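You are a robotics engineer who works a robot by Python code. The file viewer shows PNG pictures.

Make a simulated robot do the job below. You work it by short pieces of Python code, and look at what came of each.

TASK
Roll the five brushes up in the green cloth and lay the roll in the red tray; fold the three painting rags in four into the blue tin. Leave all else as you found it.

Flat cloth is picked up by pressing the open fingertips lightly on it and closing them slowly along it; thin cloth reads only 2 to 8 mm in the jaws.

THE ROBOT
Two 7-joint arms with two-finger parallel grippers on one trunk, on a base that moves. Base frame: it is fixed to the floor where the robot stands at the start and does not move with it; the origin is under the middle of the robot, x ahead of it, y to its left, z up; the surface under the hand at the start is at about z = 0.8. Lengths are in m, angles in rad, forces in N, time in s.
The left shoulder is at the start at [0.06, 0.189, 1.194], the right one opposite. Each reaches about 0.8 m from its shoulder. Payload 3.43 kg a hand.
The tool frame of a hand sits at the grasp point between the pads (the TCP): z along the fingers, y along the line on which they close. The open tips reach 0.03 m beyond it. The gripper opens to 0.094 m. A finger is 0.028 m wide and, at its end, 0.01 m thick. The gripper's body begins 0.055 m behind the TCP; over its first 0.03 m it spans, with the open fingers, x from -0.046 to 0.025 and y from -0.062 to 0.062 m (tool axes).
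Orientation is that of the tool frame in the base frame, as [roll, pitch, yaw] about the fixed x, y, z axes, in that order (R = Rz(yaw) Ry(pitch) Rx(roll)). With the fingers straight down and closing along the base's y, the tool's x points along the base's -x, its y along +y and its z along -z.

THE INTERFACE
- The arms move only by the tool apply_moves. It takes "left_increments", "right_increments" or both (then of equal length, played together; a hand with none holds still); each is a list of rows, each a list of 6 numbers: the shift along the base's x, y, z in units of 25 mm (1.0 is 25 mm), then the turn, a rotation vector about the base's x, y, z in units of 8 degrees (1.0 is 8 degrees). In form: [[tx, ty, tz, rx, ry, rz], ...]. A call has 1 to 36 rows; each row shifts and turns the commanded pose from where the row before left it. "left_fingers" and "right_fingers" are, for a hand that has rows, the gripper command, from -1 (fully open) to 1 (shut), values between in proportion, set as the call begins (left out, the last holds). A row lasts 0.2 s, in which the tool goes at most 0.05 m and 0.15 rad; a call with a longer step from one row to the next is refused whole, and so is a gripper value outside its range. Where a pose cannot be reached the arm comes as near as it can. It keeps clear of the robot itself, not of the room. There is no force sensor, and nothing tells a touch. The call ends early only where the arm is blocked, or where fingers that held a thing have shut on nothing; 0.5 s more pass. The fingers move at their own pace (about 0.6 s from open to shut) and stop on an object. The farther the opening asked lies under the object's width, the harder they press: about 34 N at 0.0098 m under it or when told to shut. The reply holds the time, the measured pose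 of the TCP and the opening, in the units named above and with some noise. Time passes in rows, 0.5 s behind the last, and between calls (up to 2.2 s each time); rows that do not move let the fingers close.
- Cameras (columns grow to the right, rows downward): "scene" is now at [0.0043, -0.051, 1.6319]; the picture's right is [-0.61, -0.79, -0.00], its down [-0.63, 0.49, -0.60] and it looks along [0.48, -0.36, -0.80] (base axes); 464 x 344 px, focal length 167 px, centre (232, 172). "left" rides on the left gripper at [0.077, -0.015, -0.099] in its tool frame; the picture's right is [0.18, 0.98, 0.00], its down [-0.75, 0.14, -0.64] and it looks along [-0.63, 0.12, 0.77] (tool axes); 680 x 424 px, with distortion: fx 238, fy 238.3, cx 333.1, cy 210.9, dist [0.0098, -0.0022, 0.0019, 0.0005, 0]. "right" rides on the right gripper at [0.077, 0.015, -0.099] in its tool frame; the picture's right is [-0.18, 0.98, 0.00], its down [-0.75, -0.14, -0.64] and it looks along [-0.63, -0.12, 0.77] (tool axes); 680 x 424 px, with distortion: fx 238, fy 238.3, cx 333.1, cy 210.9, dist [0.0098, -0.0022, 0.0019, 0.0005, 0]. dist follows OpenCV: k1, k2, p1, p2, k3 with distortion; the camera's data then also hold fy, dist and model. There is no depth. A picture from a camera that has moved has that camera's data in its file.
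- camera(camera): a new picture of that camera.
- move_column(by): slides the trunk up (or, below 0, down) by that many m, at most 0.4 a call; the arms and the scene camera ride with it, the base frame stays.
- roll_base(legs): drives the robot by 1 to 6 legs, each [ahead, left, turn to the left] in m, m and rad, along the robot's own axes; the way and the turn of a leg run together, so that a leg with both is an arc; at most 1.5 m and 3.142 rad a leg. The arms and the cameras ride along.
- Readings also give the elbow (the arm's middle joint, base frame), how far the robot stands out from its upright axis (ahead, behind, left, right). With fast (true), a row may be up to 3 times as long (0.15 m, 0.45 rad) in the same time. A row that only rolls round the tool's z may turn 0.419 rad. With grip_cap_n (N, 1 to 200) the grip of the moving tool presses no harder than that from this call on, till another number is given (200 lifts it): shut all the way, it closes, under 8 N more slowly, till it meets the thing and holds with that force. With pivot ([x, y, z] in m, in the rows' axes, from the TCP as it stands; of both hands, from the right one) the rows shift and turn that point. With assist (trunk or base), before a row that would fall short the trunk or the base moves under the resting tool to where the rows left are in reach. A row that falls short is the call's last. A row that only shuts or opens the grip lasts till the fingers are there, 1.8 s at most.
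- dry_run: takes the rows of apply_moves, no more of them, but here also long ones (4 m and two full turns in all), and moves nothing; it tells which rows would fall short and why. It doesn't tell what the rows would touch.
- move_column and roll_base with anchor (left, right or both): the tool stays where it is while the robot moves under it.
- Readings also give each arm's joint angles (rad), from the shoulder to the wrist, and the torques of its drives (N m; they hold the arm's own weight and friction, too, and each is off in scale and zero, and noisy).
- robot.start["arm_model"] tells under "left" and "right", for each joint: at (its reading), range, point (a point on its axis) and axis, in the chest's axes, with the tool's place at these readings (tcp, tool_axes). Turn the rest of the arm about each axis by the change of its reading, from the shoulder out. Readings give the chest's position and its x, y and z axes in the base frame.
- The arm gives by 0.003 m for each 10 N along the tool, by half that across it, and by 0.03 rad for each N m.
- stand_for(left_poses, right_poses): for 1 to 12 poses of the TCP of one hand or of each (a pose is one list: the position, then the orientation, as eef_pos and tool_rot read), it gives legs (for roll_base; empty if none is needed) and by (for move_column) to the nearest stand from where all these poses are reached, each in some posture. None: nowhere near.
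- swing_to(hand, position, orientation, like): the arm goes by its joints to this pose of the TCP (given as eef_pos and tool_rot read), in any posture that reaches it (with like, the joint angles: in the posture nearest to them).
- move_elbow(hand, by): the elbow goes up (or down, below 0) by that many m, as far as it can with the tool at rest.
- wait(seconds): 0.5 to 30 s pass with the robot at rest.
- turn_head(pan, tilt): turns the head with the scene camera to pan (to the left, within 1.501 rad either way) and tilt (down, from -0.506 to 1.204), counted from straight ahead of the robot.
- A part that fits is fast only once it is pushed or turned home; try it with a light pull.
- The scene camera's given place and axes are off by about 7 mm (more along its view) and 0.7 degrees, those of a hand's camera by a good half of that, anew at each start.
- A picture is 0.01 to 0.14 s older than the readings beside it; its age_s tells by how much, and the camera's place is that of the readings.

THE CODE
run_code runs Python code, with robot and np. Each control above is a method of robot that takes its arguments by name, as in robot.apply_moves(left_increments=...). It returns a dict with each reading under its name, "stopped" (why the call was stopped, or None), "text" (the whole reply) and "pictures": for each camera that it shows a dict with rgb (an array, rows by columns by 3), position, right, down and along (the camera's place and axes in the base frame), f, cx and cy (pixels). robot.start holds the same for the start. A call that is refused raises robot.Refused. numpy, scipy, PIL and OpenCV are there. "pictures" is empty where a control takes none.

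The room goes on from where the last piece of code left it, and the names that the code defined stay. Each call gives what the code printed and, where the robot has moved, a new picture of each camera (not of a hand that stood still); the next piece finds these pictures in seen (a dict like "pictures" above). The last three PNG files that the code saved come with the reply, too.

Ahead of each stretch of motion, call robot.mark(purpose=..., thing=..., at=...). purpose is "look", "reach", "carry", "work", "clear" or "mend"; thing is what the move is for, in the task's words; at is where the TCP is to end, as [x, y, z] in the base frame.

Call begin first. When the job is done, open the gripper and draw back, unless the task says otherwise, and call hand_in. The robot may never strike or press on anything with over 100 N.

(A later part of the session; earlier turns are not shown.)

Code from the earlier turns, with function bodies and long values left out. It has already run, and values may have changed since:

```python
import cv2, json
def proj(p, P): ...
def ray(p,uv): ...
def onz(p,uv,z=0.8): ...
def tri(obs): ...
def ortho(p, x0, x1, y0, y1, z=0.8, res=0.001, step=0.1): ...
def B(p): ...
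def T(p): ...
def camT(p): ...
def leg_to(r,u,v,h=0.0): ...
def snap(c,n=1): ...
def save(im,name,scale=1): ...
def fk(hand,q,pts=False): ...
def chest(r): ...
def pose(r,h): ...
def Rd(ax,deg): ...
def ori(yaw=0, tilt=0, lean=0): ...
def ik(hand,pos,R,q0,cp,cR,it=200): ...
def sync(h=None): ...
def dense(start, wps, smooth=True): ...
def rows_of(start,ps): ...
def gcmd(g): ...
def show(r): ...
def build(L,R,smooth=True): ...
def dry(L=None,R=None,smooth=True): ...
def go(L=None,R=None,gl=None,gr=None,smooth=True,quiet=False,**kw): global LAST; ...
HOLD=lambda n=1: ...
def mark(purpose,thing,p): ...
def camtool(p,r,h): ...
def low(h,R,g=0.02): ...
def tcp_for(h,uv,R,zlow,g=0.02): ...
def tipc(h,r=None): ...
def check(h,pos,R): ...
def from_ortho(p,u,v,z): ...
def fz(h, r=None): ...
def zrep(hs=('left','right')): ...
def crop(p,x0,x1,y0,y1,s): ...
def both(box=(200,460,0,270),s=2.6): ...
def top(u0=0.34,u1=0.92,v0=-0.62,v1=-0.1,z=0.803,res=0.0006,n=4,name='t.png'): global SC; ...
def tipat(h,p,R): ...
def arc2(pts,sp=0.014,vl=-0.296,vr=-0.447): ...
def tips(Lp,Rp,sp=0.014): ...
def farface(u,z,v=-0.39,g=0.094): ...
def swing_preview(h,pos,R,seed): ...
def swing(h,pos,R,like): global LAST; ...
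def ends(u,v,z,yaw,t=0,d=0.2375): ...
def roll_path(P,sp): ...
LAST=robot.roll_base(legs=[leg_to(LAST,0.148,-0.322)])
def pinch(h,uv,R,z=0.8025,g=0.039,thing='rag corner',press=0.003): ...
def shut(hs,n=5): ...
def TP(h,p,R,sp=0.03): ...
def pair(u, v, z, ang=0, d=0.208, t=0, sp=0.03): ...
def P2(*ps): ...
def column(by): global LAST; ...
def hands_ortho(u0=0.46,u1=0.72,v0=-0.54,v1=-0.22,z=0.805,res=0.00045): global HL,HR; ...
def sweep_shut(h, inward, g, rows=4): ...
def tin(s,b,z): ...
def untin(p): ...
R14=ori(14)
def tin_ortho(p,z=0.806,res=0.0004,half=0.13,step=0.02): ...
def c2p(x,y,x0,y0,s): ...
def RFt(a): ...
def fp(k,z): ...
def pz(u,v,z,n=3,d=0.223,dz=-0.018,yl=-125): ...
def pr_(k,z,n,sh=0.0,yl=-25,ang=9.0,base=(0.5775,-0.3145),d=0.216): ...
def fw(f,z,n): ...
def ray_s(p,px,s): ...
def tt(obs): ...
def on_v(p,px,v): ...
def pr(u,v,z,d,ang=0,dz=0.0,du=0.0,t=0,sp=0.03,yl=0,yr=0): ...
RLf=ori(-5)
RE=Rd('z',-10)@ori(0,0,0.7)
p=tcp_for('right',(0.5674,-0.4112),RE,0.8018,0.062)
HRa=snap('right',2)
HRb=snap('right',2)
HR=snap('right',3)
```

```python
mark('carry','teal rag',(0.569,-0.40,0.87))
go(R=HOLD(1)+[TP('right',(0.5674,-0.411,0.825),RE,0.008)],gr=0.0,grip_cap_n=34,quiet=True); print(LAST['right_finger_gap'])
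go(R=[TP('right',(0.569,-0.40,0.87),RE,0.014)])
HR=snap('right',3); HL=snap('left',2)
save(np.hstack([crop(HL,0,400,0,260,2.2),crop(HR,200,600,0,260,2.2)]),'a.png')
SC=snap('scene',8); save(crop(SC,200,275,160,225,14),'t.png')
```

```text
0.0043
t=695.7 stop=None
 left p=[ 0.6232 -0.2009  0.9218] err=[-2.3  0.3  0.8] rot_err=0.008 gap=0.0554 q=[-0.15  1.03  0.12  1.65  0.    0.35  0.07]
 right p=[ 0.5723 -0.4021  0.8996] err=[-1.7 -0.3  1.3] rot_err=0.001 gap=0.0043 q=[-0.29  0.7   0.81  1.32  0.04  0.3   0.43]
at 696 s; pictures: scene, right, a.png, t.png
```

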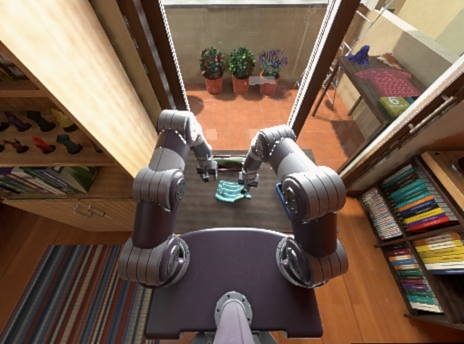

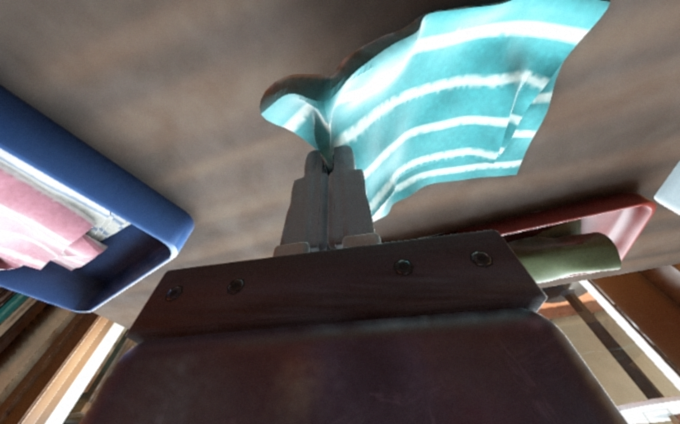

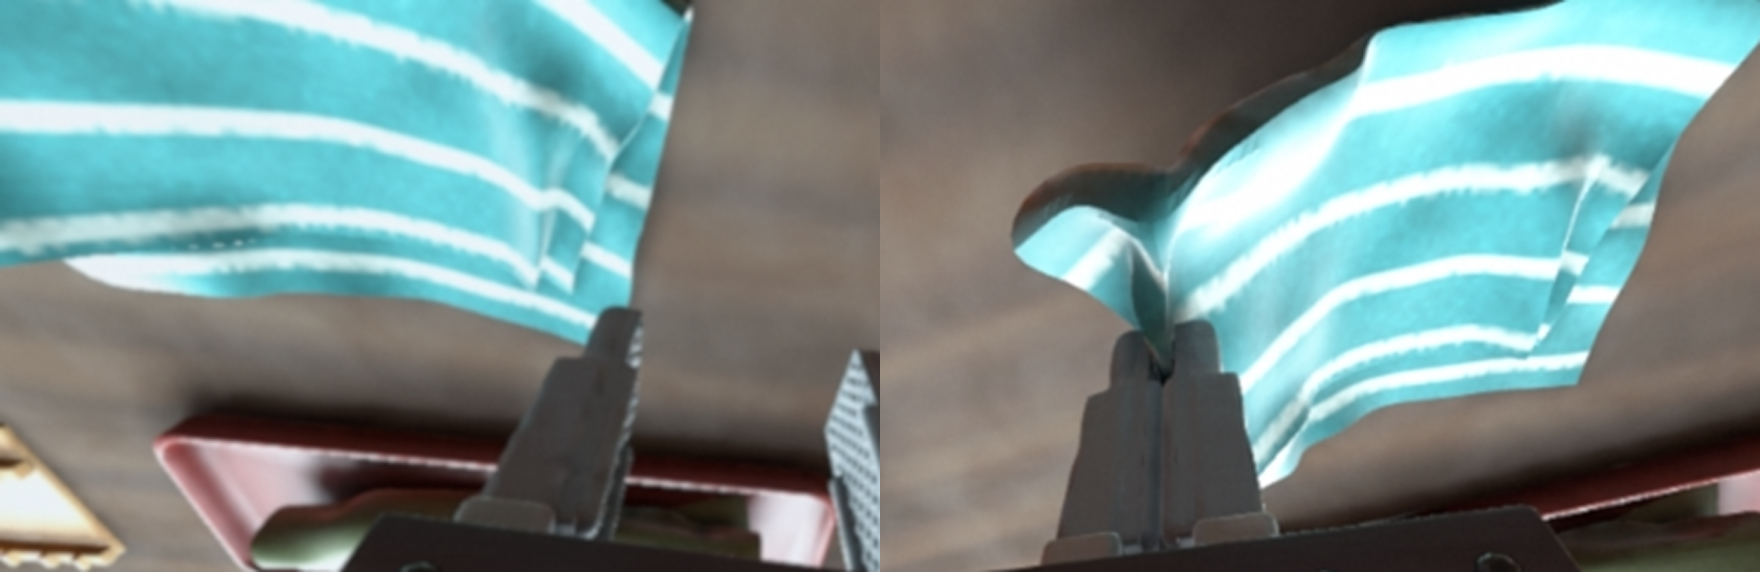

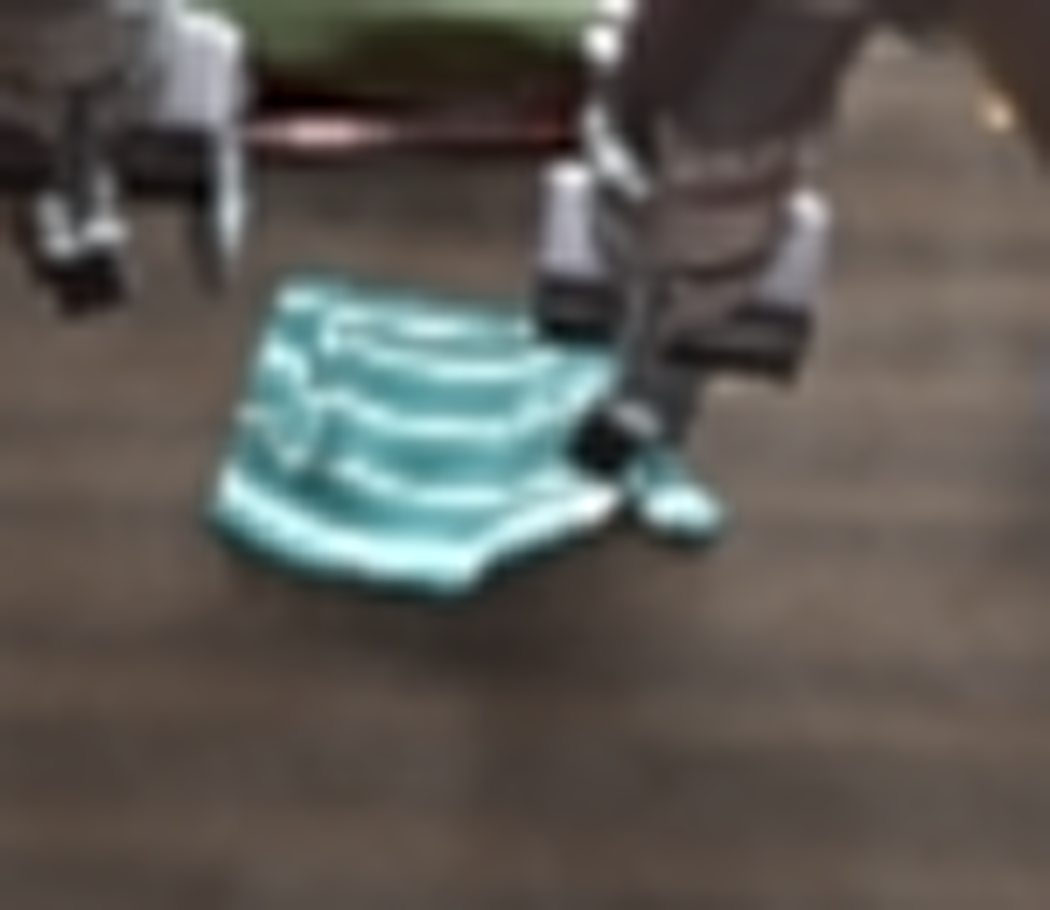

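```python
mark('carry','teal rag',(0.567,-0.395,0.97))
go(R=[TP('right',(0.567,-0.395,0.97),Rd('z',-6)@ori(0),0.018)],grip_cap_n=34)
HR=snap('right',3); HL=snap('left',2)
save(np.hstack([crop(HL,0,400,0,260,2.2),crop(HR,200,600,0,260,2.2)]),'a.png')
SC=snap('scene',8); save(crop(SC,205,280,155,220,14),'t.png')
```

```text
t=697.4 stop=None
 left p=[ 0.6232 -0.2009  0.9218] err=[-2.2  0.3  0.8] rot_err=0.008 gap=0.0554 q=[-0.15  1.03  0.12  1.65  0.    0.35  0.07]
 right p=[ 0.5704 -0.3973  0.9994] err=[-1.8 -1.2  1.1] rot_err=0.001 gap=0.0043 q=[-0.31  0.42  0.75  1.5  -0.    0.47  0.42]
at 698 s; pictures: scene, right, a.png, t.png
```

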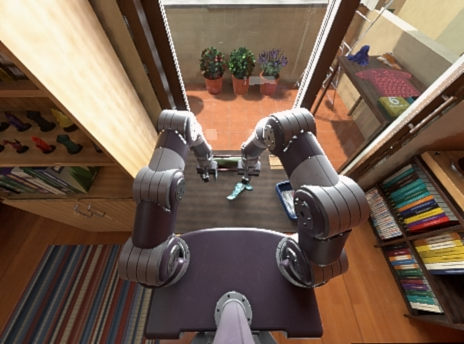

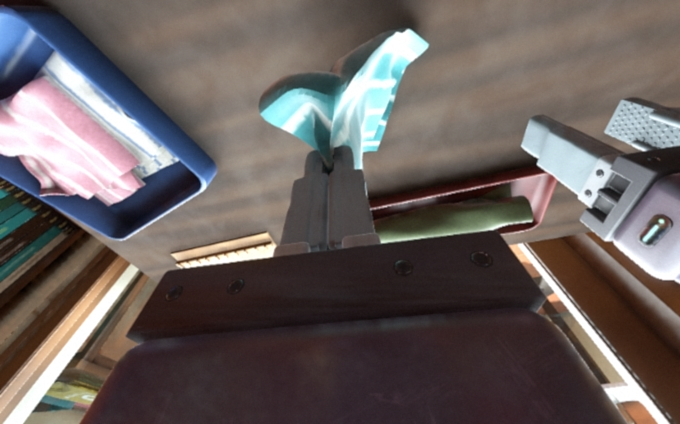

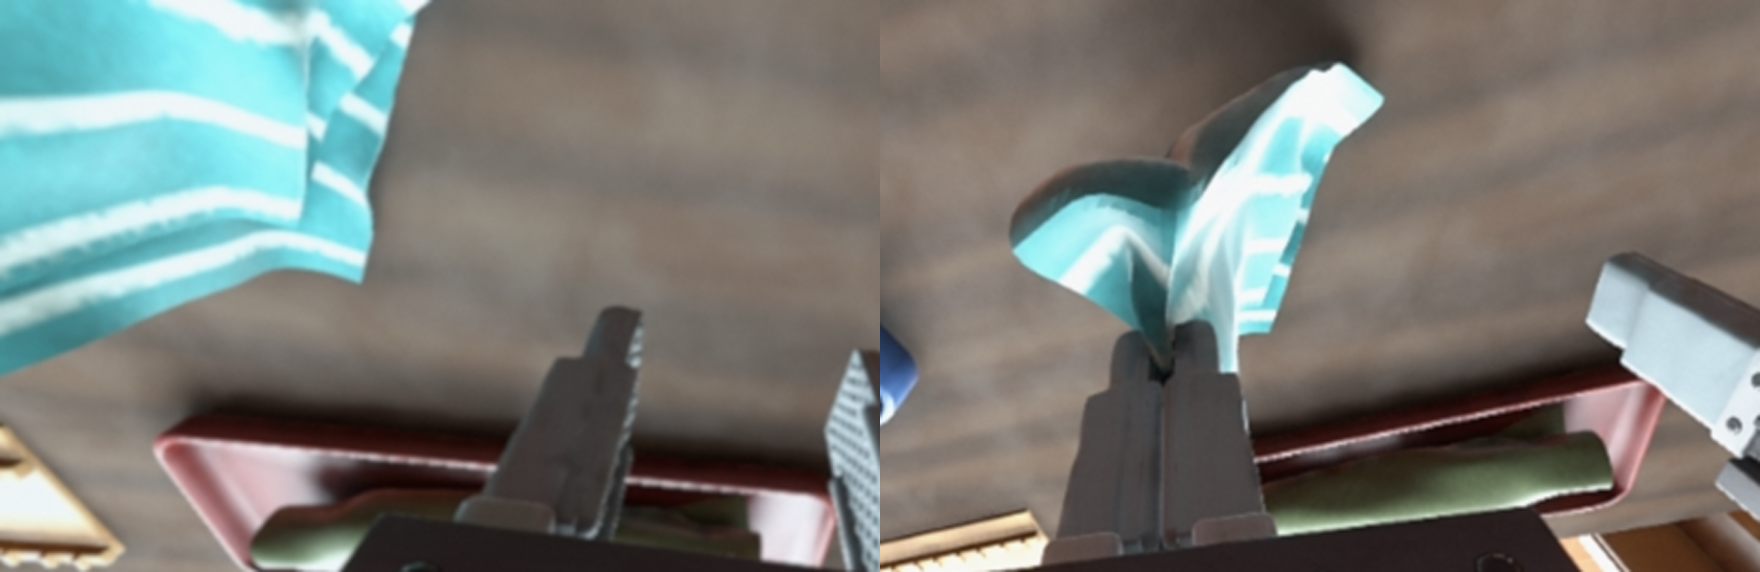

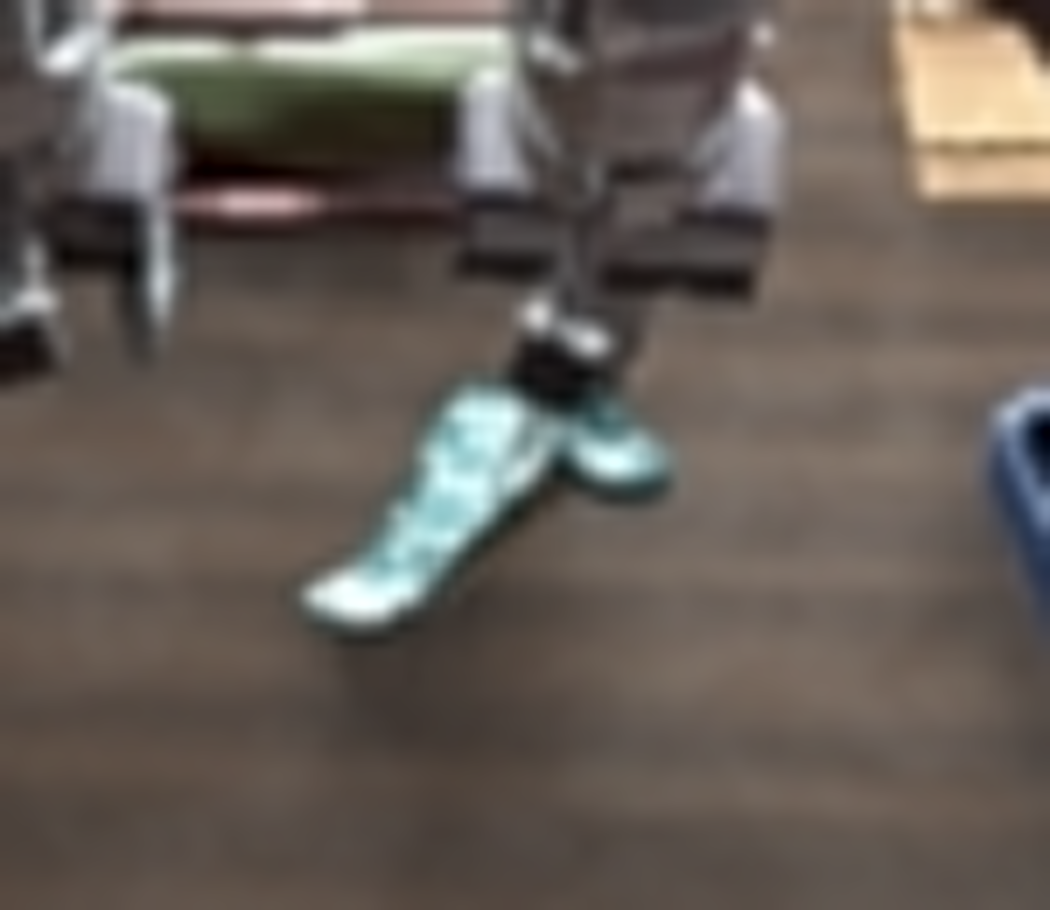

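```python
mark('carry','teal rag',tin(0.06,0.006,1.075))
go(R=[TP('right',(0.563,-0.41,1.03),ori(-3),0.016),TP('right',(0.55,-0.49,1.075),ori(4),0.02),TP('right',tin(-0.05,0.006,1.08),ori(12),0.02),TP('right',tin(0.06,0.006,1.075),R14,0.014)],grip_cap_n=34)
PR=snap('right',3); save(crop(PR,180,500,0,260,3.5),'a.png')
SC=snap('scene',8); save(crop(SC,260,350,140,230,11),'t.png')
```

```text
t=704.0 stop=None
 left p=[ 0.6234 -0.2019  0.9217] err=[-2.  -0.7  0.7] rot_err=0.008 gap=0.0554 q=[-0.15  1.03  0.12  1.65  0.    0.35  0.07]
 right p=[ 0.5586 -0.7542  1.1043] err=[-2.1 -1.1  1. ] rot_err=0.006 gap=0.0043 q=[ 0.6   0.37  0.55  1.42 -0.    0.81 -0.84]
at 704 s; pictures: scene, right, a.png, t.png
```

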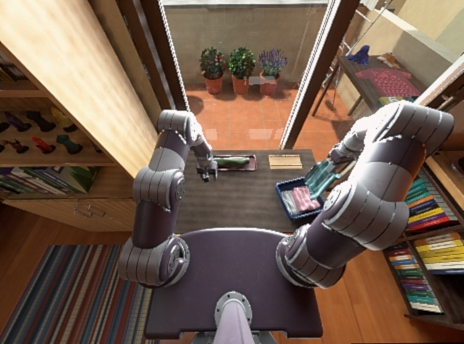

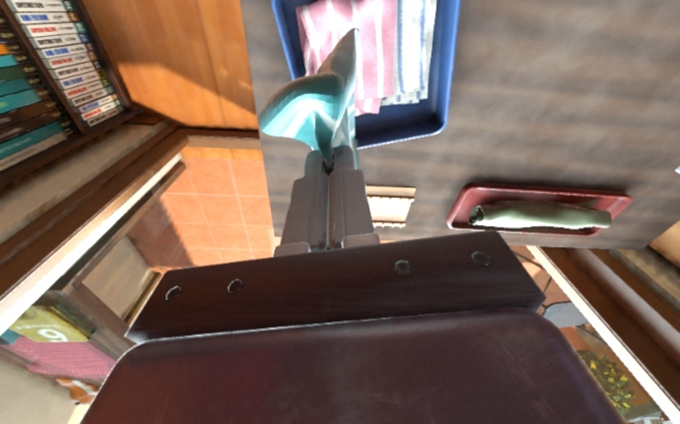

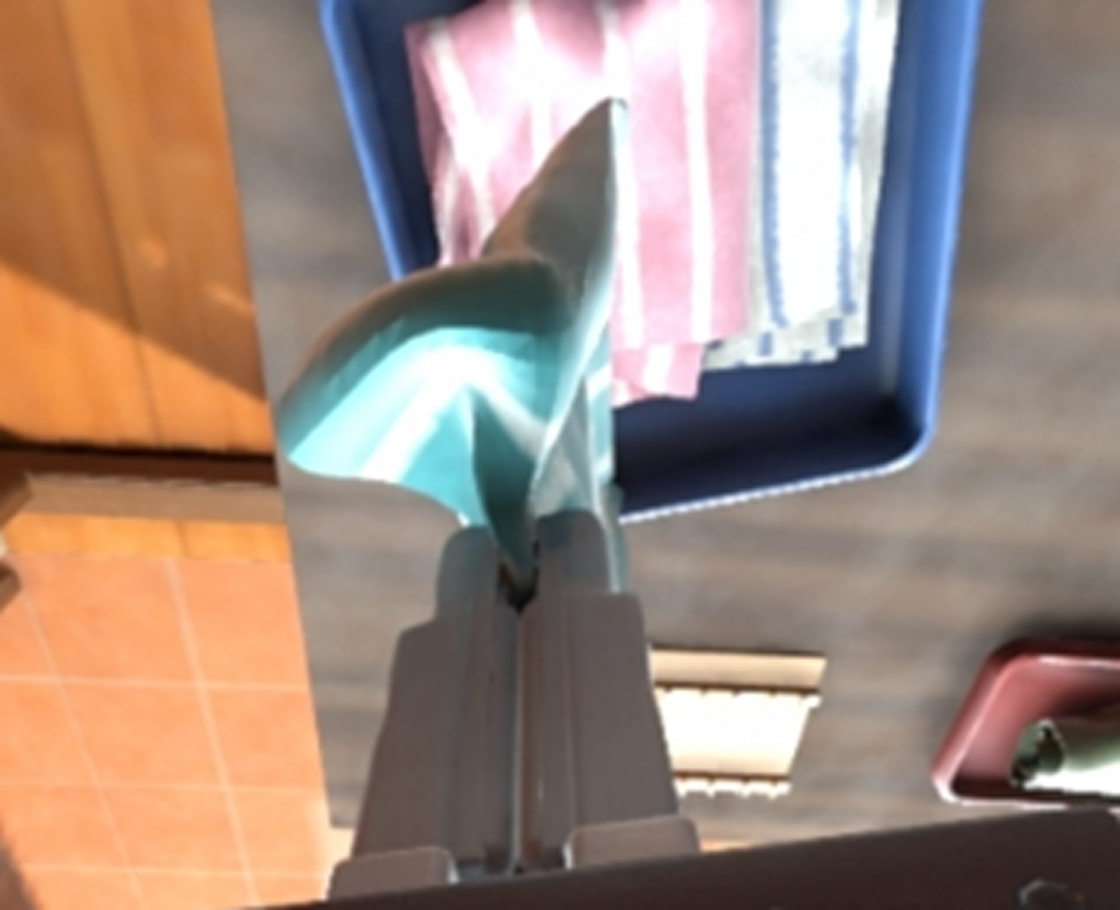

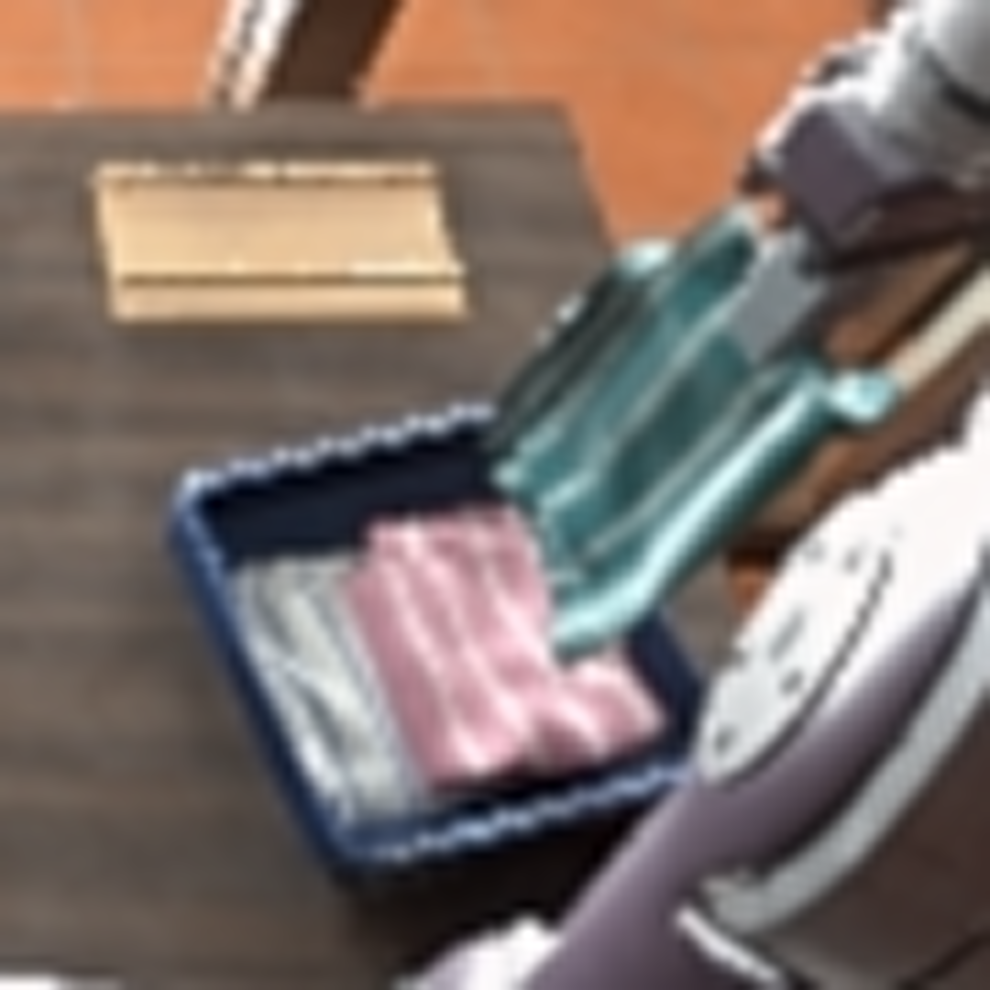

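```python
print('near',tt([(PR,c2p(615,100,180,0,3.5)),(SC,c2p(557,655,260,140,11))]))
for nm,xy in [('far',(495,482)),('far2',(485,455)),('fartop',(640,250)),('top',(745,205)),('tip',(760,360)),('ear',(880,395))]:
    px=c2p(*xy,260,140,11)
    print(nm,[ray_s(SC,px,s) for s in (0.04,0.05,0.06,0.08)])
print('ear',tt([(PR,c2p(285,445,180,0,3.5)),(SC,c2p(885,390,260,140,11))]))
save(tin_ortho(PR,0.82),'a.png')
```

```text
near (array([ 0.0224, -0.0431,  0.894 ]), [array([3.7, 8.7]), array([1.2, 1.3])])
far [array([0.04  , 0.0586, 0.8855]), array([0.05  , 0.0653, 0.8691]), array([0.06  , 0.0721, 0.8527]), array([0.08  , 0.0855, 0.8199])]
far2 [array([0.04  , 0.0722, 0.8893]), array([0.05  , 0.0792, 0.873 ]), array([0.06  , 0.0862, 0.8567]), array([0.08  , 0.1002, 0.824 ])]
fartop [array([0.04  , 0.0702, 1.0659]), array([0.05  , 0.0771, 1.0531]), array([0.06  , 0.0841, 1.0404]), array([0.08 , 0.098, 1.015])]
top [array([0.04  , 0.0452, 1.1286]), array([0.05  , 0.0516, 1.1171]), array([0.06  , 0.058 , 1.1057]), array([0.08  , 0.0709, 1.0829])]
tip [array([ 4.0000e-02, -8.0000e-04,  1.0889e+00]), array([0.05  , 0.0047, 1.0767]), array([0.06  , 0.0102, 1.0644]), array([0.08  , 0.0212, 1.0399])]
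ear [array([ 0.04  , -0.0425,  1.1295]), array([ 0.05  , -0.0379,  1.1181]), array([ 0.06  , -0.0333,  1.1067]), array([ 0.08  , -0.024 ,  1.0839])]
ear (array([ 0.0936, -0.0225,  1.0721]), [array([4. , 8.1]), array([0.7, 0.9])])
at 704 s; pictures: a.png
```

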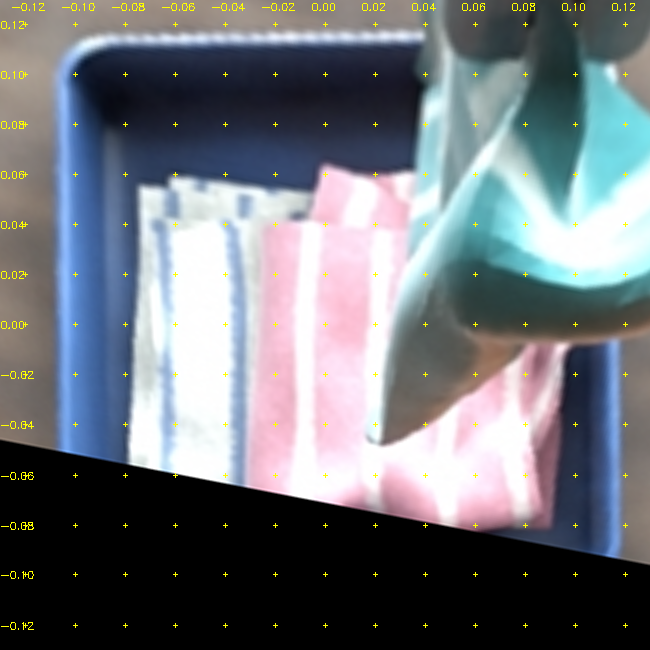

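```python
b=-0.008; R19=ori(19)
mark('carry','teal rag',tin(-0.066,b,0.889))
go(R=[TP('right',tin(0.084,b,1.05),R19,0.011),TP('right',tin(0.085,b,1.022),R19,0.011),TP('right',tin(0.071,b,1.004),R19,0.011),TP('right',tin(0.042,b,0.982),R19,0.014),TP('right',tin(0.002,b,0.95),ori(17),0.015),TP('right',tin(-0.04,b,0.916),ori(15),0.015),TP('right',tin(-0.066,b,0.889),R14,0.012)],grip_cap_n=34)
PR=snap('right',3); save(np.hstack([tin_ortho(PR,0.822),cv2.resize(crop(PR,100,500,0,260,2.5),(1000,650))]),'a.png')
SC=snap('scene',6); save(crop(SC,265,335,165,235,13),'t.png')
```

```text
t=709.7 stop=None
 left p=[ 0.6233 -0.2016  0.9217] err=[-2.1 -0.4  0.7] rot_err=0.008 gap=0.0554 q=[-0.15  1.04  0.09  1.67  0.    0.35  0.07]
 right p=[ 0.5133 -0.6347  0.9177] err=[-3.2 -0.5  0.4] rot_err=0.004 gap=0.0043 q=[ 0.37  0.5   0.92  1.51 -0.02  0.2  -0.6 ]
at 710 s; pictures: scene, right, a.png, t.png
```

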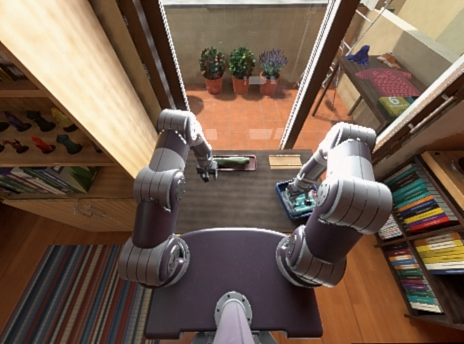

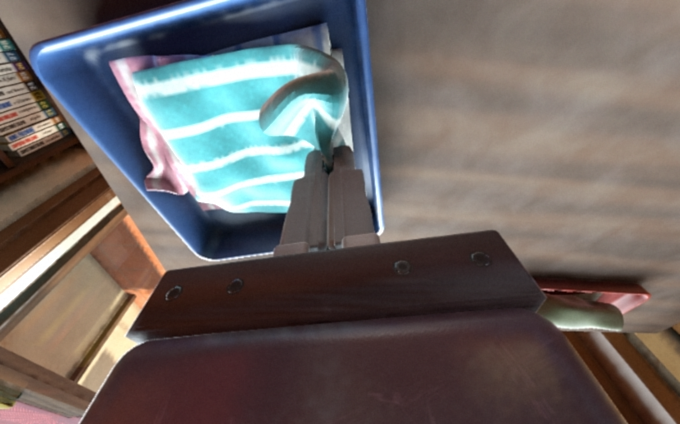

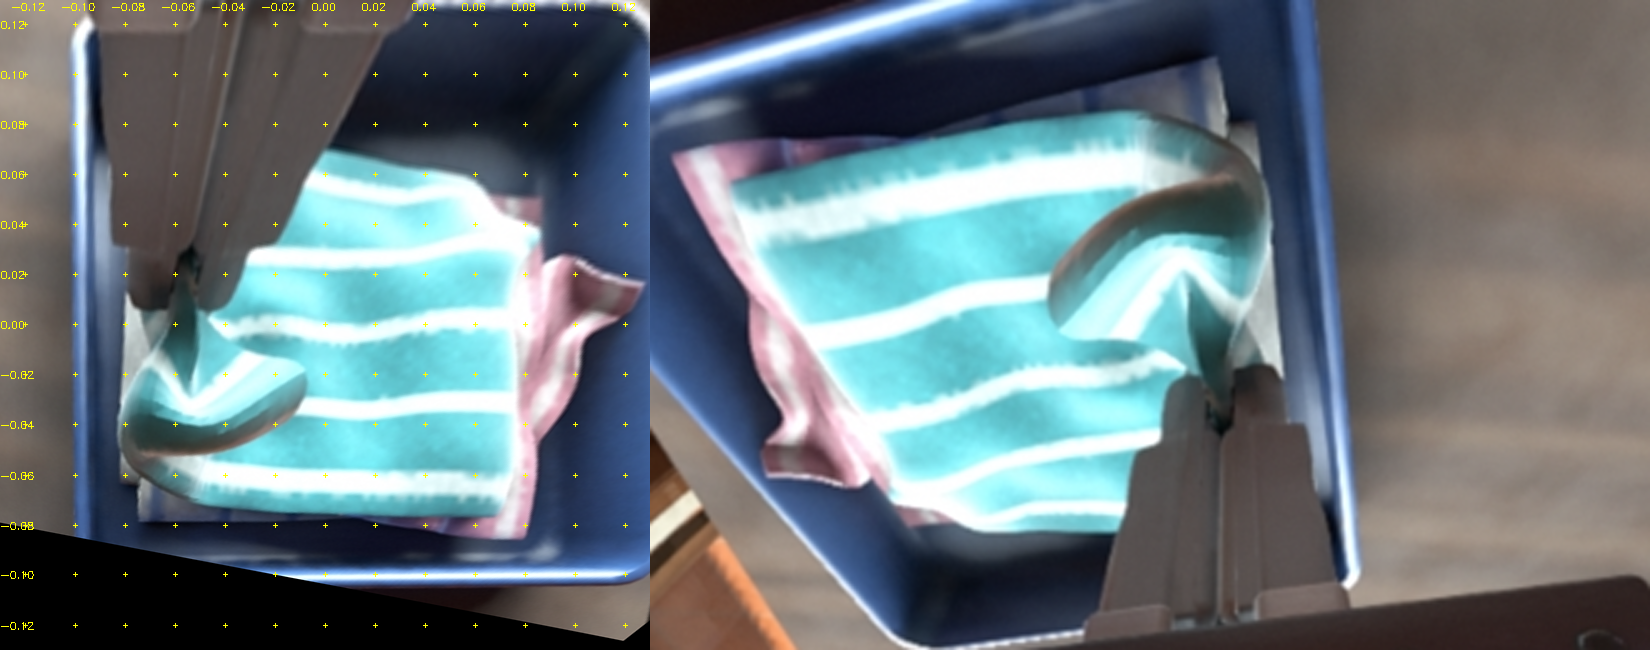

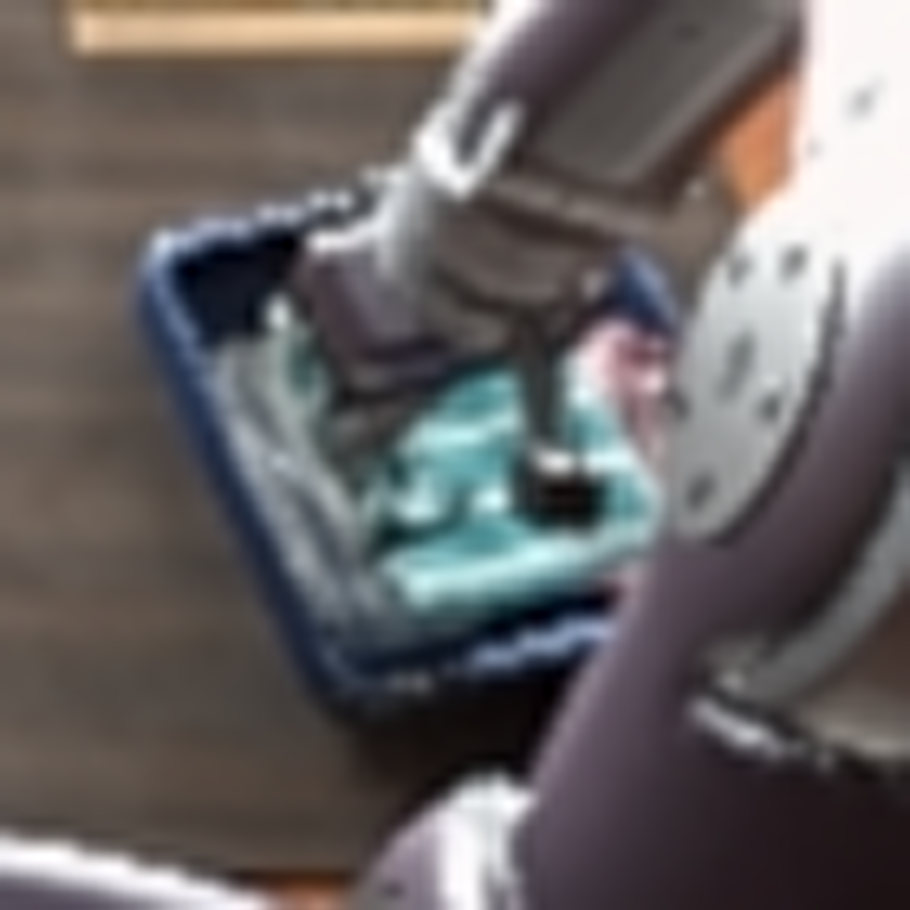

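```python
b=-0.010
mark('work','teal rag',tin(0.006,b,0.842))
go(R=[TP('right',tin(-0.07,b,0.88),R14,0.008),TP('right',tin(-0.046,b,0.882),R14,0.01),TP('right',tin(-0.018,b,0.873),R14,0.01),TP('right',tin(0.001,b,0.856),R14,0.01),TP('right',tin(0.006,b,0.842),R14,0.008)],grip_cap_n=34)
PR=snap('right',3); save(np.hstack([tin_ortho(PR,0.826),cv2.resize(crop(PR,100,500,0,260,2.5),(1000,650))]),'a.png')
SC=snap('scene',6); save(crop(SC,265,335,165,235,13),'t.png')
```

```text
t=712.8 stop=None
 left p=[ 0.6234 -0.202   0.9217] err=[-2.  -0.8  0.7] rot_err=0.008 gap=0.0554 q=[-0.15  1.04  0.09  1.67  0.    0.34  0.07]
 right p=[ 0.5295 -0.7051  0.8713] err=[-2.5 -0.6  1. ] rot_err=0.004 gap=0.0043 q=[ 0.53  0.76  0.84  1.27 -0.01  0.26 -0.77]
at 713 s; pictures: scene, right, a.png, t.png
```

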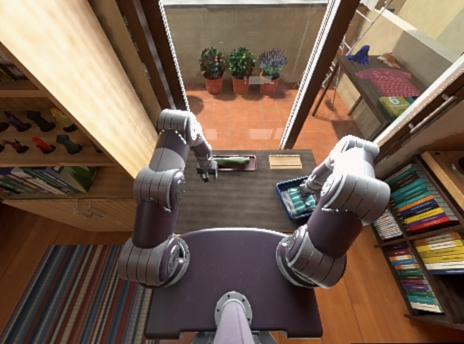

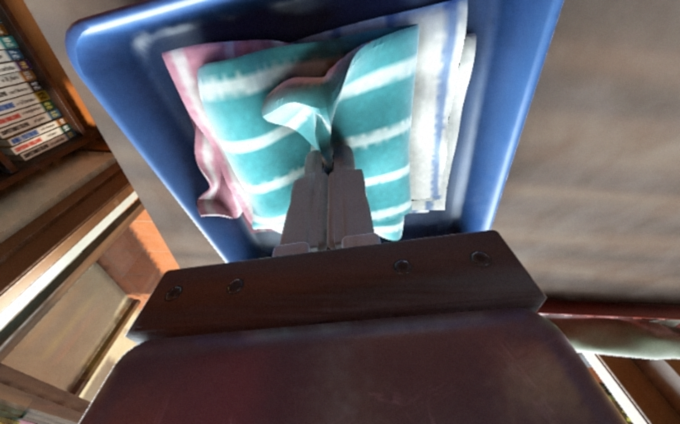

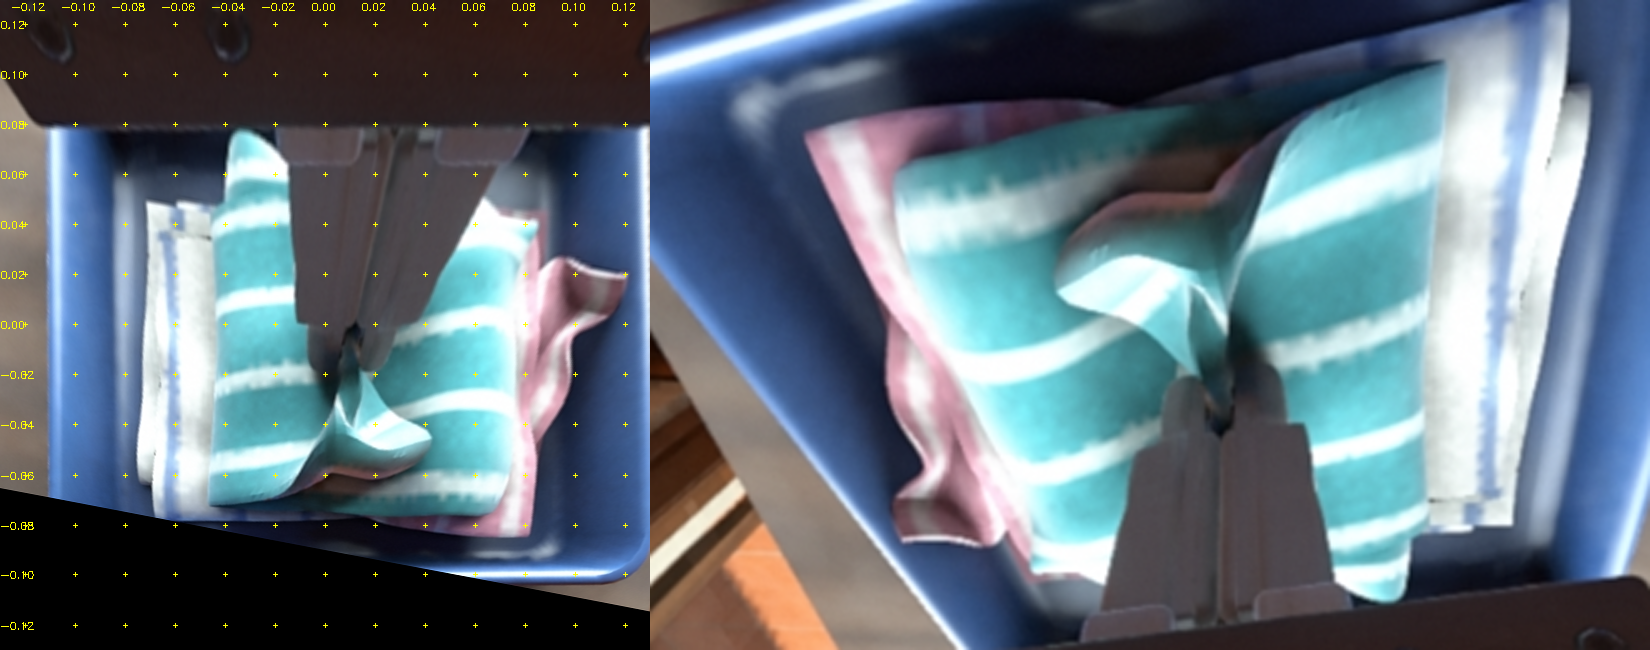

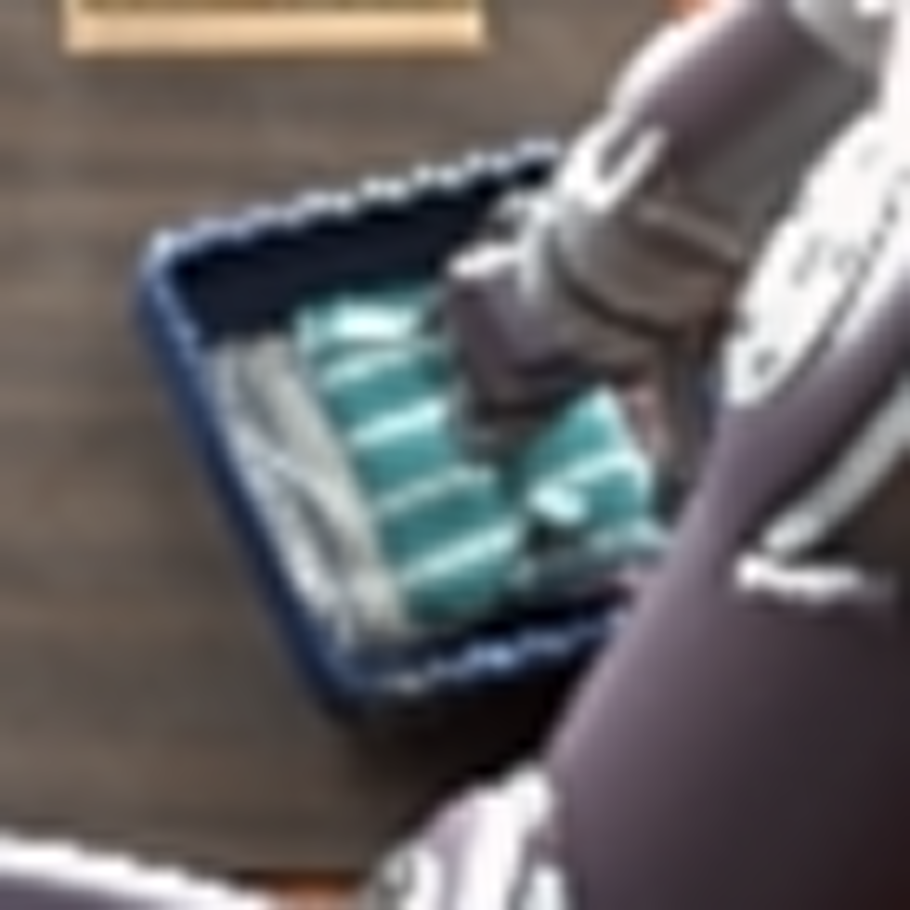

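```python
mark('clear','teal rag',tin(0.03,b,0.885))
go(R=[TP('right',tin(0.007,b,0.833),R14,2)],quiet=True)
go(R=[TP('right',tin(0.014,b,0.833),R14,1)],gr=0.02,grip_cap_n=200,quiet=True)
go(R=[TP('right',tin(0.024,b,0.834),R14,1)],gr=0.044,quiet=True)
go(R=[TP('right',tin(0.032,b,0.836),R14,1)],gr=0.064,quiet=True)
PR0=snap('right',3)
go(R=[TP('right',tin(0.032,b,0.86),R14,2),TP('right',tin(0.03,b,0.885),R14,2)])
PR=snap('right',4); save(np.hstack([crop(PR0,150,470,0,260,2.8),crop(PR,150,470,0,260,2.8)]),'a.png'); save(tin_ortho(PR,0.828),'b.png')
SC=snap('scene',6); save(crop(SC,265,335,165,235,13),'t.png')
```

```text
t=717.8 stop=None
 left p=[ 0.6234 -0.202   0.9218] err=[-2.  -0.8  0.8] rot_err=0.008 gap=0.0554 q=[-0.15  1.04  0.09  1.67  0.    0.35  0.07]
 right p=[ 0.5359 -0.7283  0.9142] err=[-2.  -0.5  0.9] rot_err=0.004 gap=0.0644 q=[ 0.57  0.68  0.79  1.31 -0.01  0.37 -0.81]
at 718 s; pictures: scene, right, a.png, b.png, t.png
```

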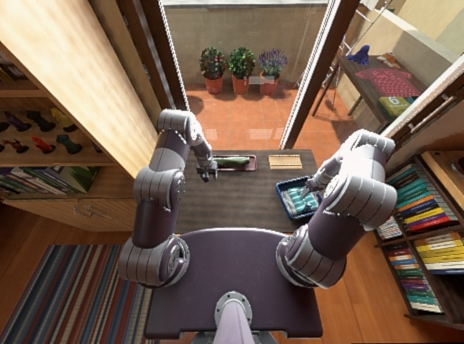

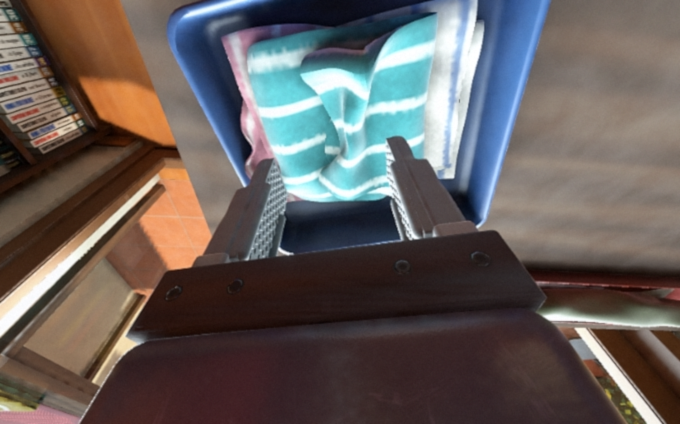

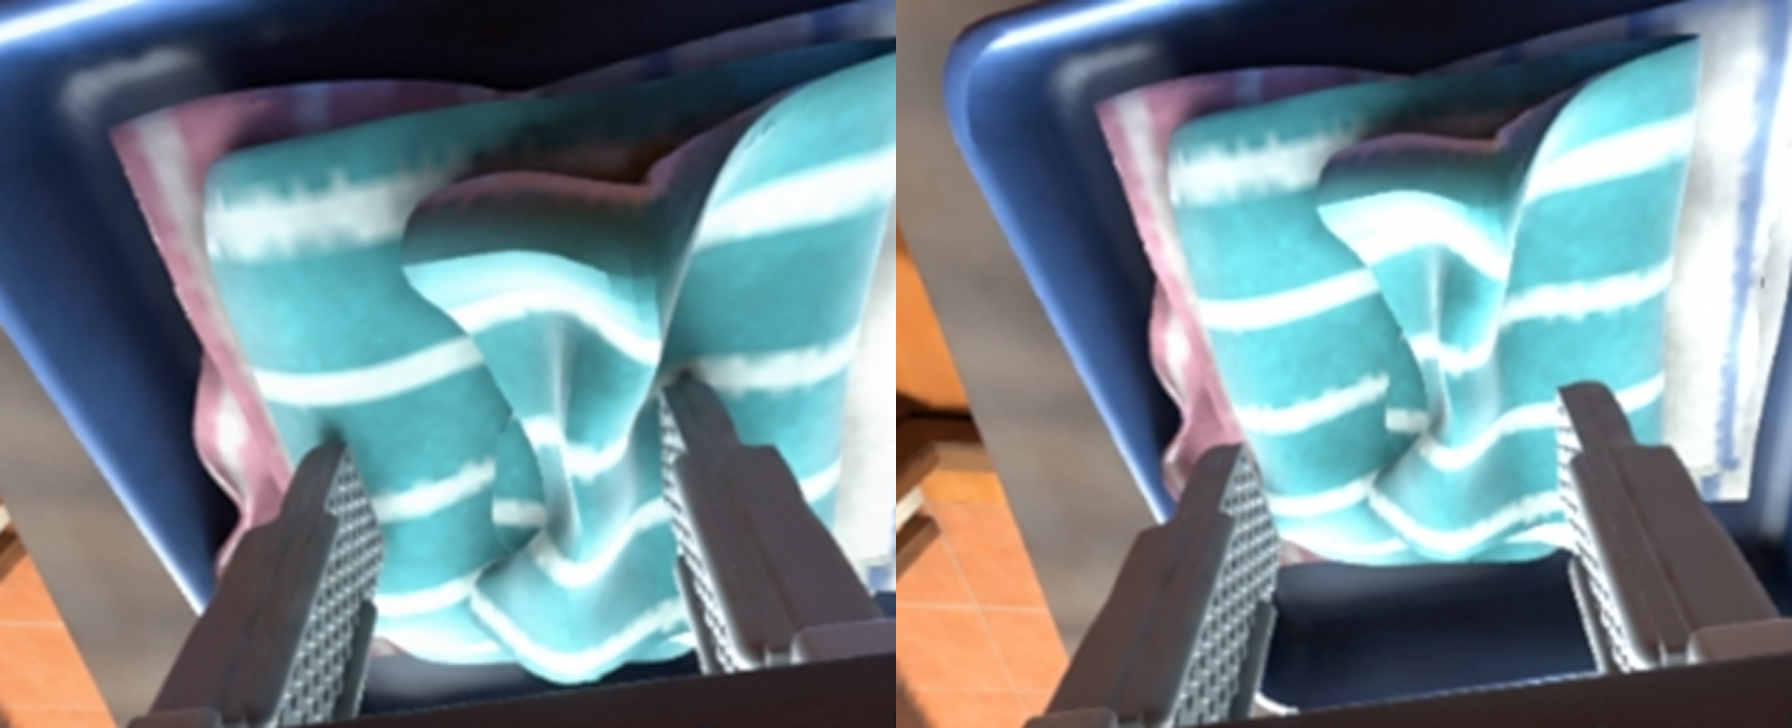

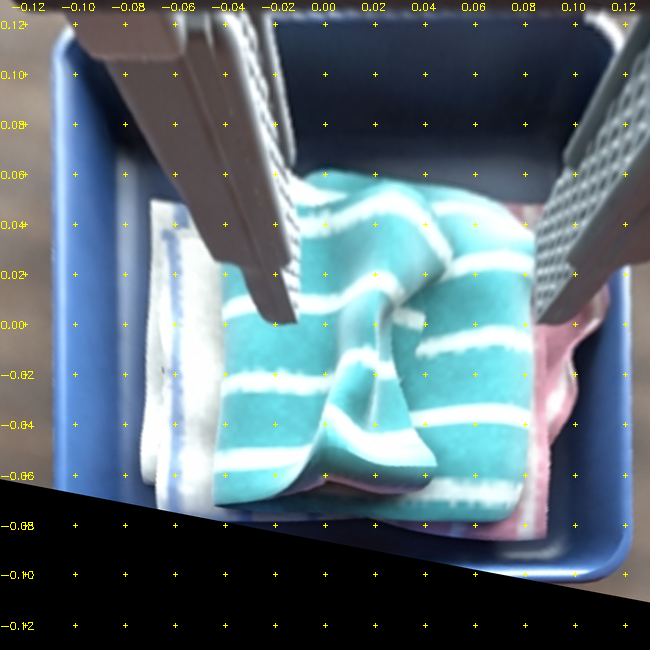

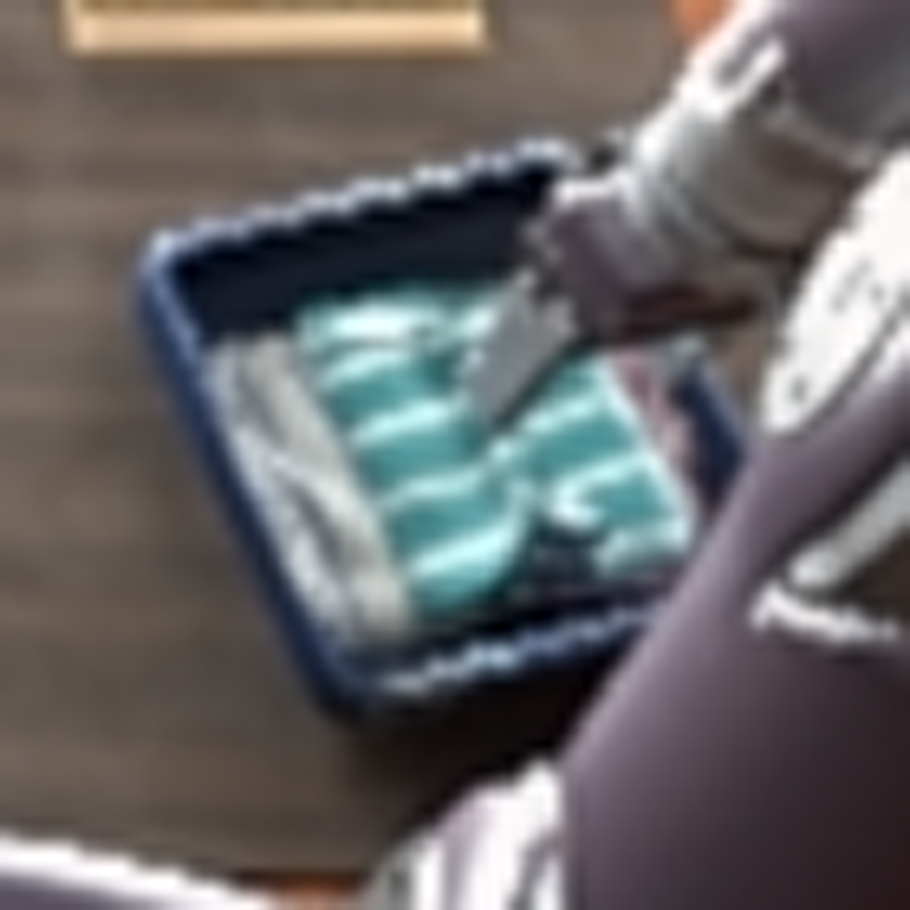

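```python
c=lambda x,y:c2p(x,y,150,0,2.8)
for nm,a,b_ in [('margin',(493,515),(489,420)),('stripe',(492,468),(491,380)),('ear',(404,268),(422,207)),('farear',(472,597),(472,487)),('hem',(528,430),(517,347)),('archtop',(572,465),(550,360)),('lowedge',(255,385),(302,312)),('crease',(853,360),(770,277))]:
    print(nm,tt([(PR0,c(*a)),(PR,c(*b_))]))
im=crop(PR,270,400,40,215,6.5); save(im,'a.png')
```

```text
margin (array([ 3.88e-02, -8.00e-04,  8.33e-01]), [array([-0.4,  0. ]), array([ 0.4, -0. ])])
stripe (array([ 0.0364, -0.0113,  0.8301]), [array([0.2, 0. ]), array([-0.2, -0. ])])
ear (array([ 0.0417, -0.0583,  0.8431]), [array([-0.4, -0.2]), array([0.3, 0.1])])
farear (array([0.0467, 0.0141, 0.8436]), [array([-0.4,  0. ]), array([ 0.4, -0. ])])
hem (array([ 0.0271, -0.0192,  0.8306]), [array([-0.3,  0.1]), array([ 0.3, -0. ])])
archtop (array([ 0.0185, -0.0244,  0.858 ]), [array([-0.,  0.]), array([ 0.1, -0. ])])
lowedge (array([ 0.0845, -0.0369,  0.8224]), [array([0.1, 0. ]), array([-0., -0.])])
crease (array([-0.0355, -0.028 ,  0.8423]), [array([ 1.2, -1.1]), array([-0.8,  0.9])])
at 718 s; pictures: a.png
```

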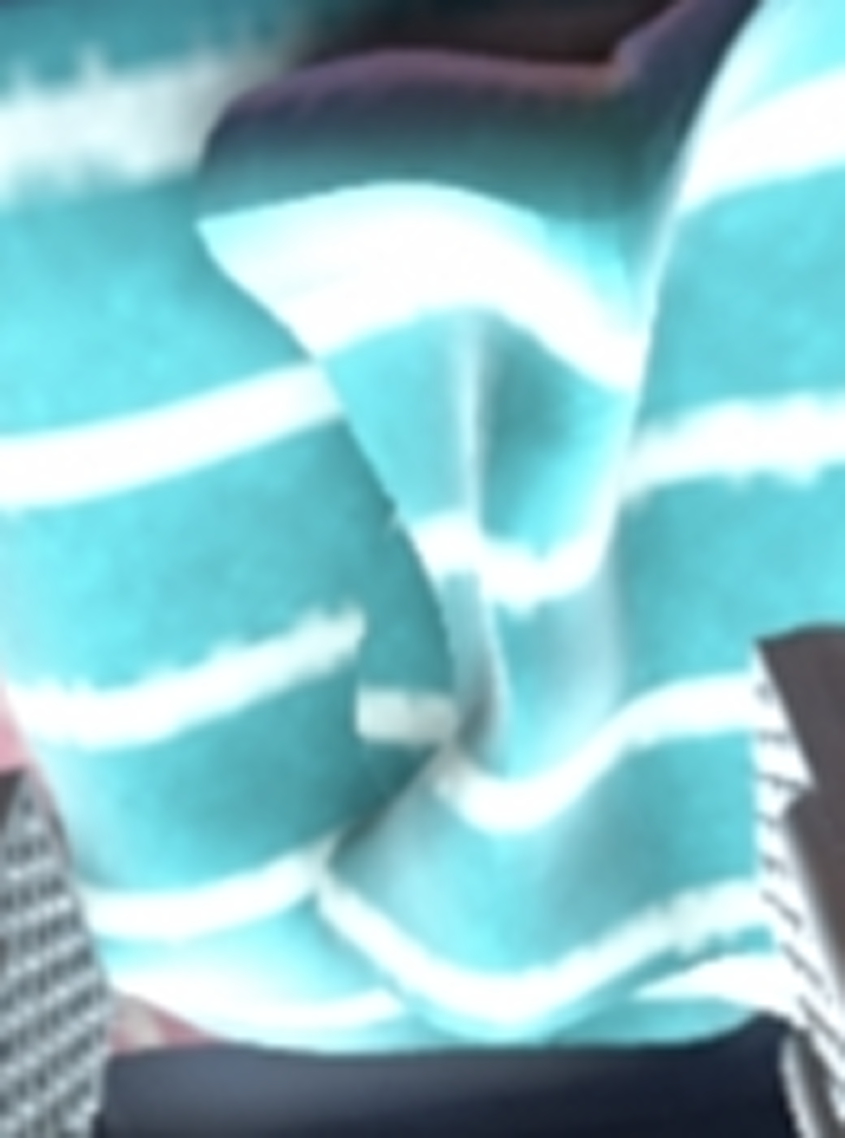

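```python
b=-0.006
mark('work','teal rag',tin(0.0105,b,0.8207))
go(R=[TP('right',tin(0.0115,b,0.868),R14,3)],gr=0.037,quiet=True)
go(R=[TP('right',tin(0.0108,b,0.838),R14,3)],quiet=True)
PR0=snap('right',3)
print(untin(tipc('right')))
save(crop(PR0,220,440,40,255,5),'a.png')
```

```text
[ 0.0107 -0.0085]
at 720 s; pictures: scene, right, a.png
```

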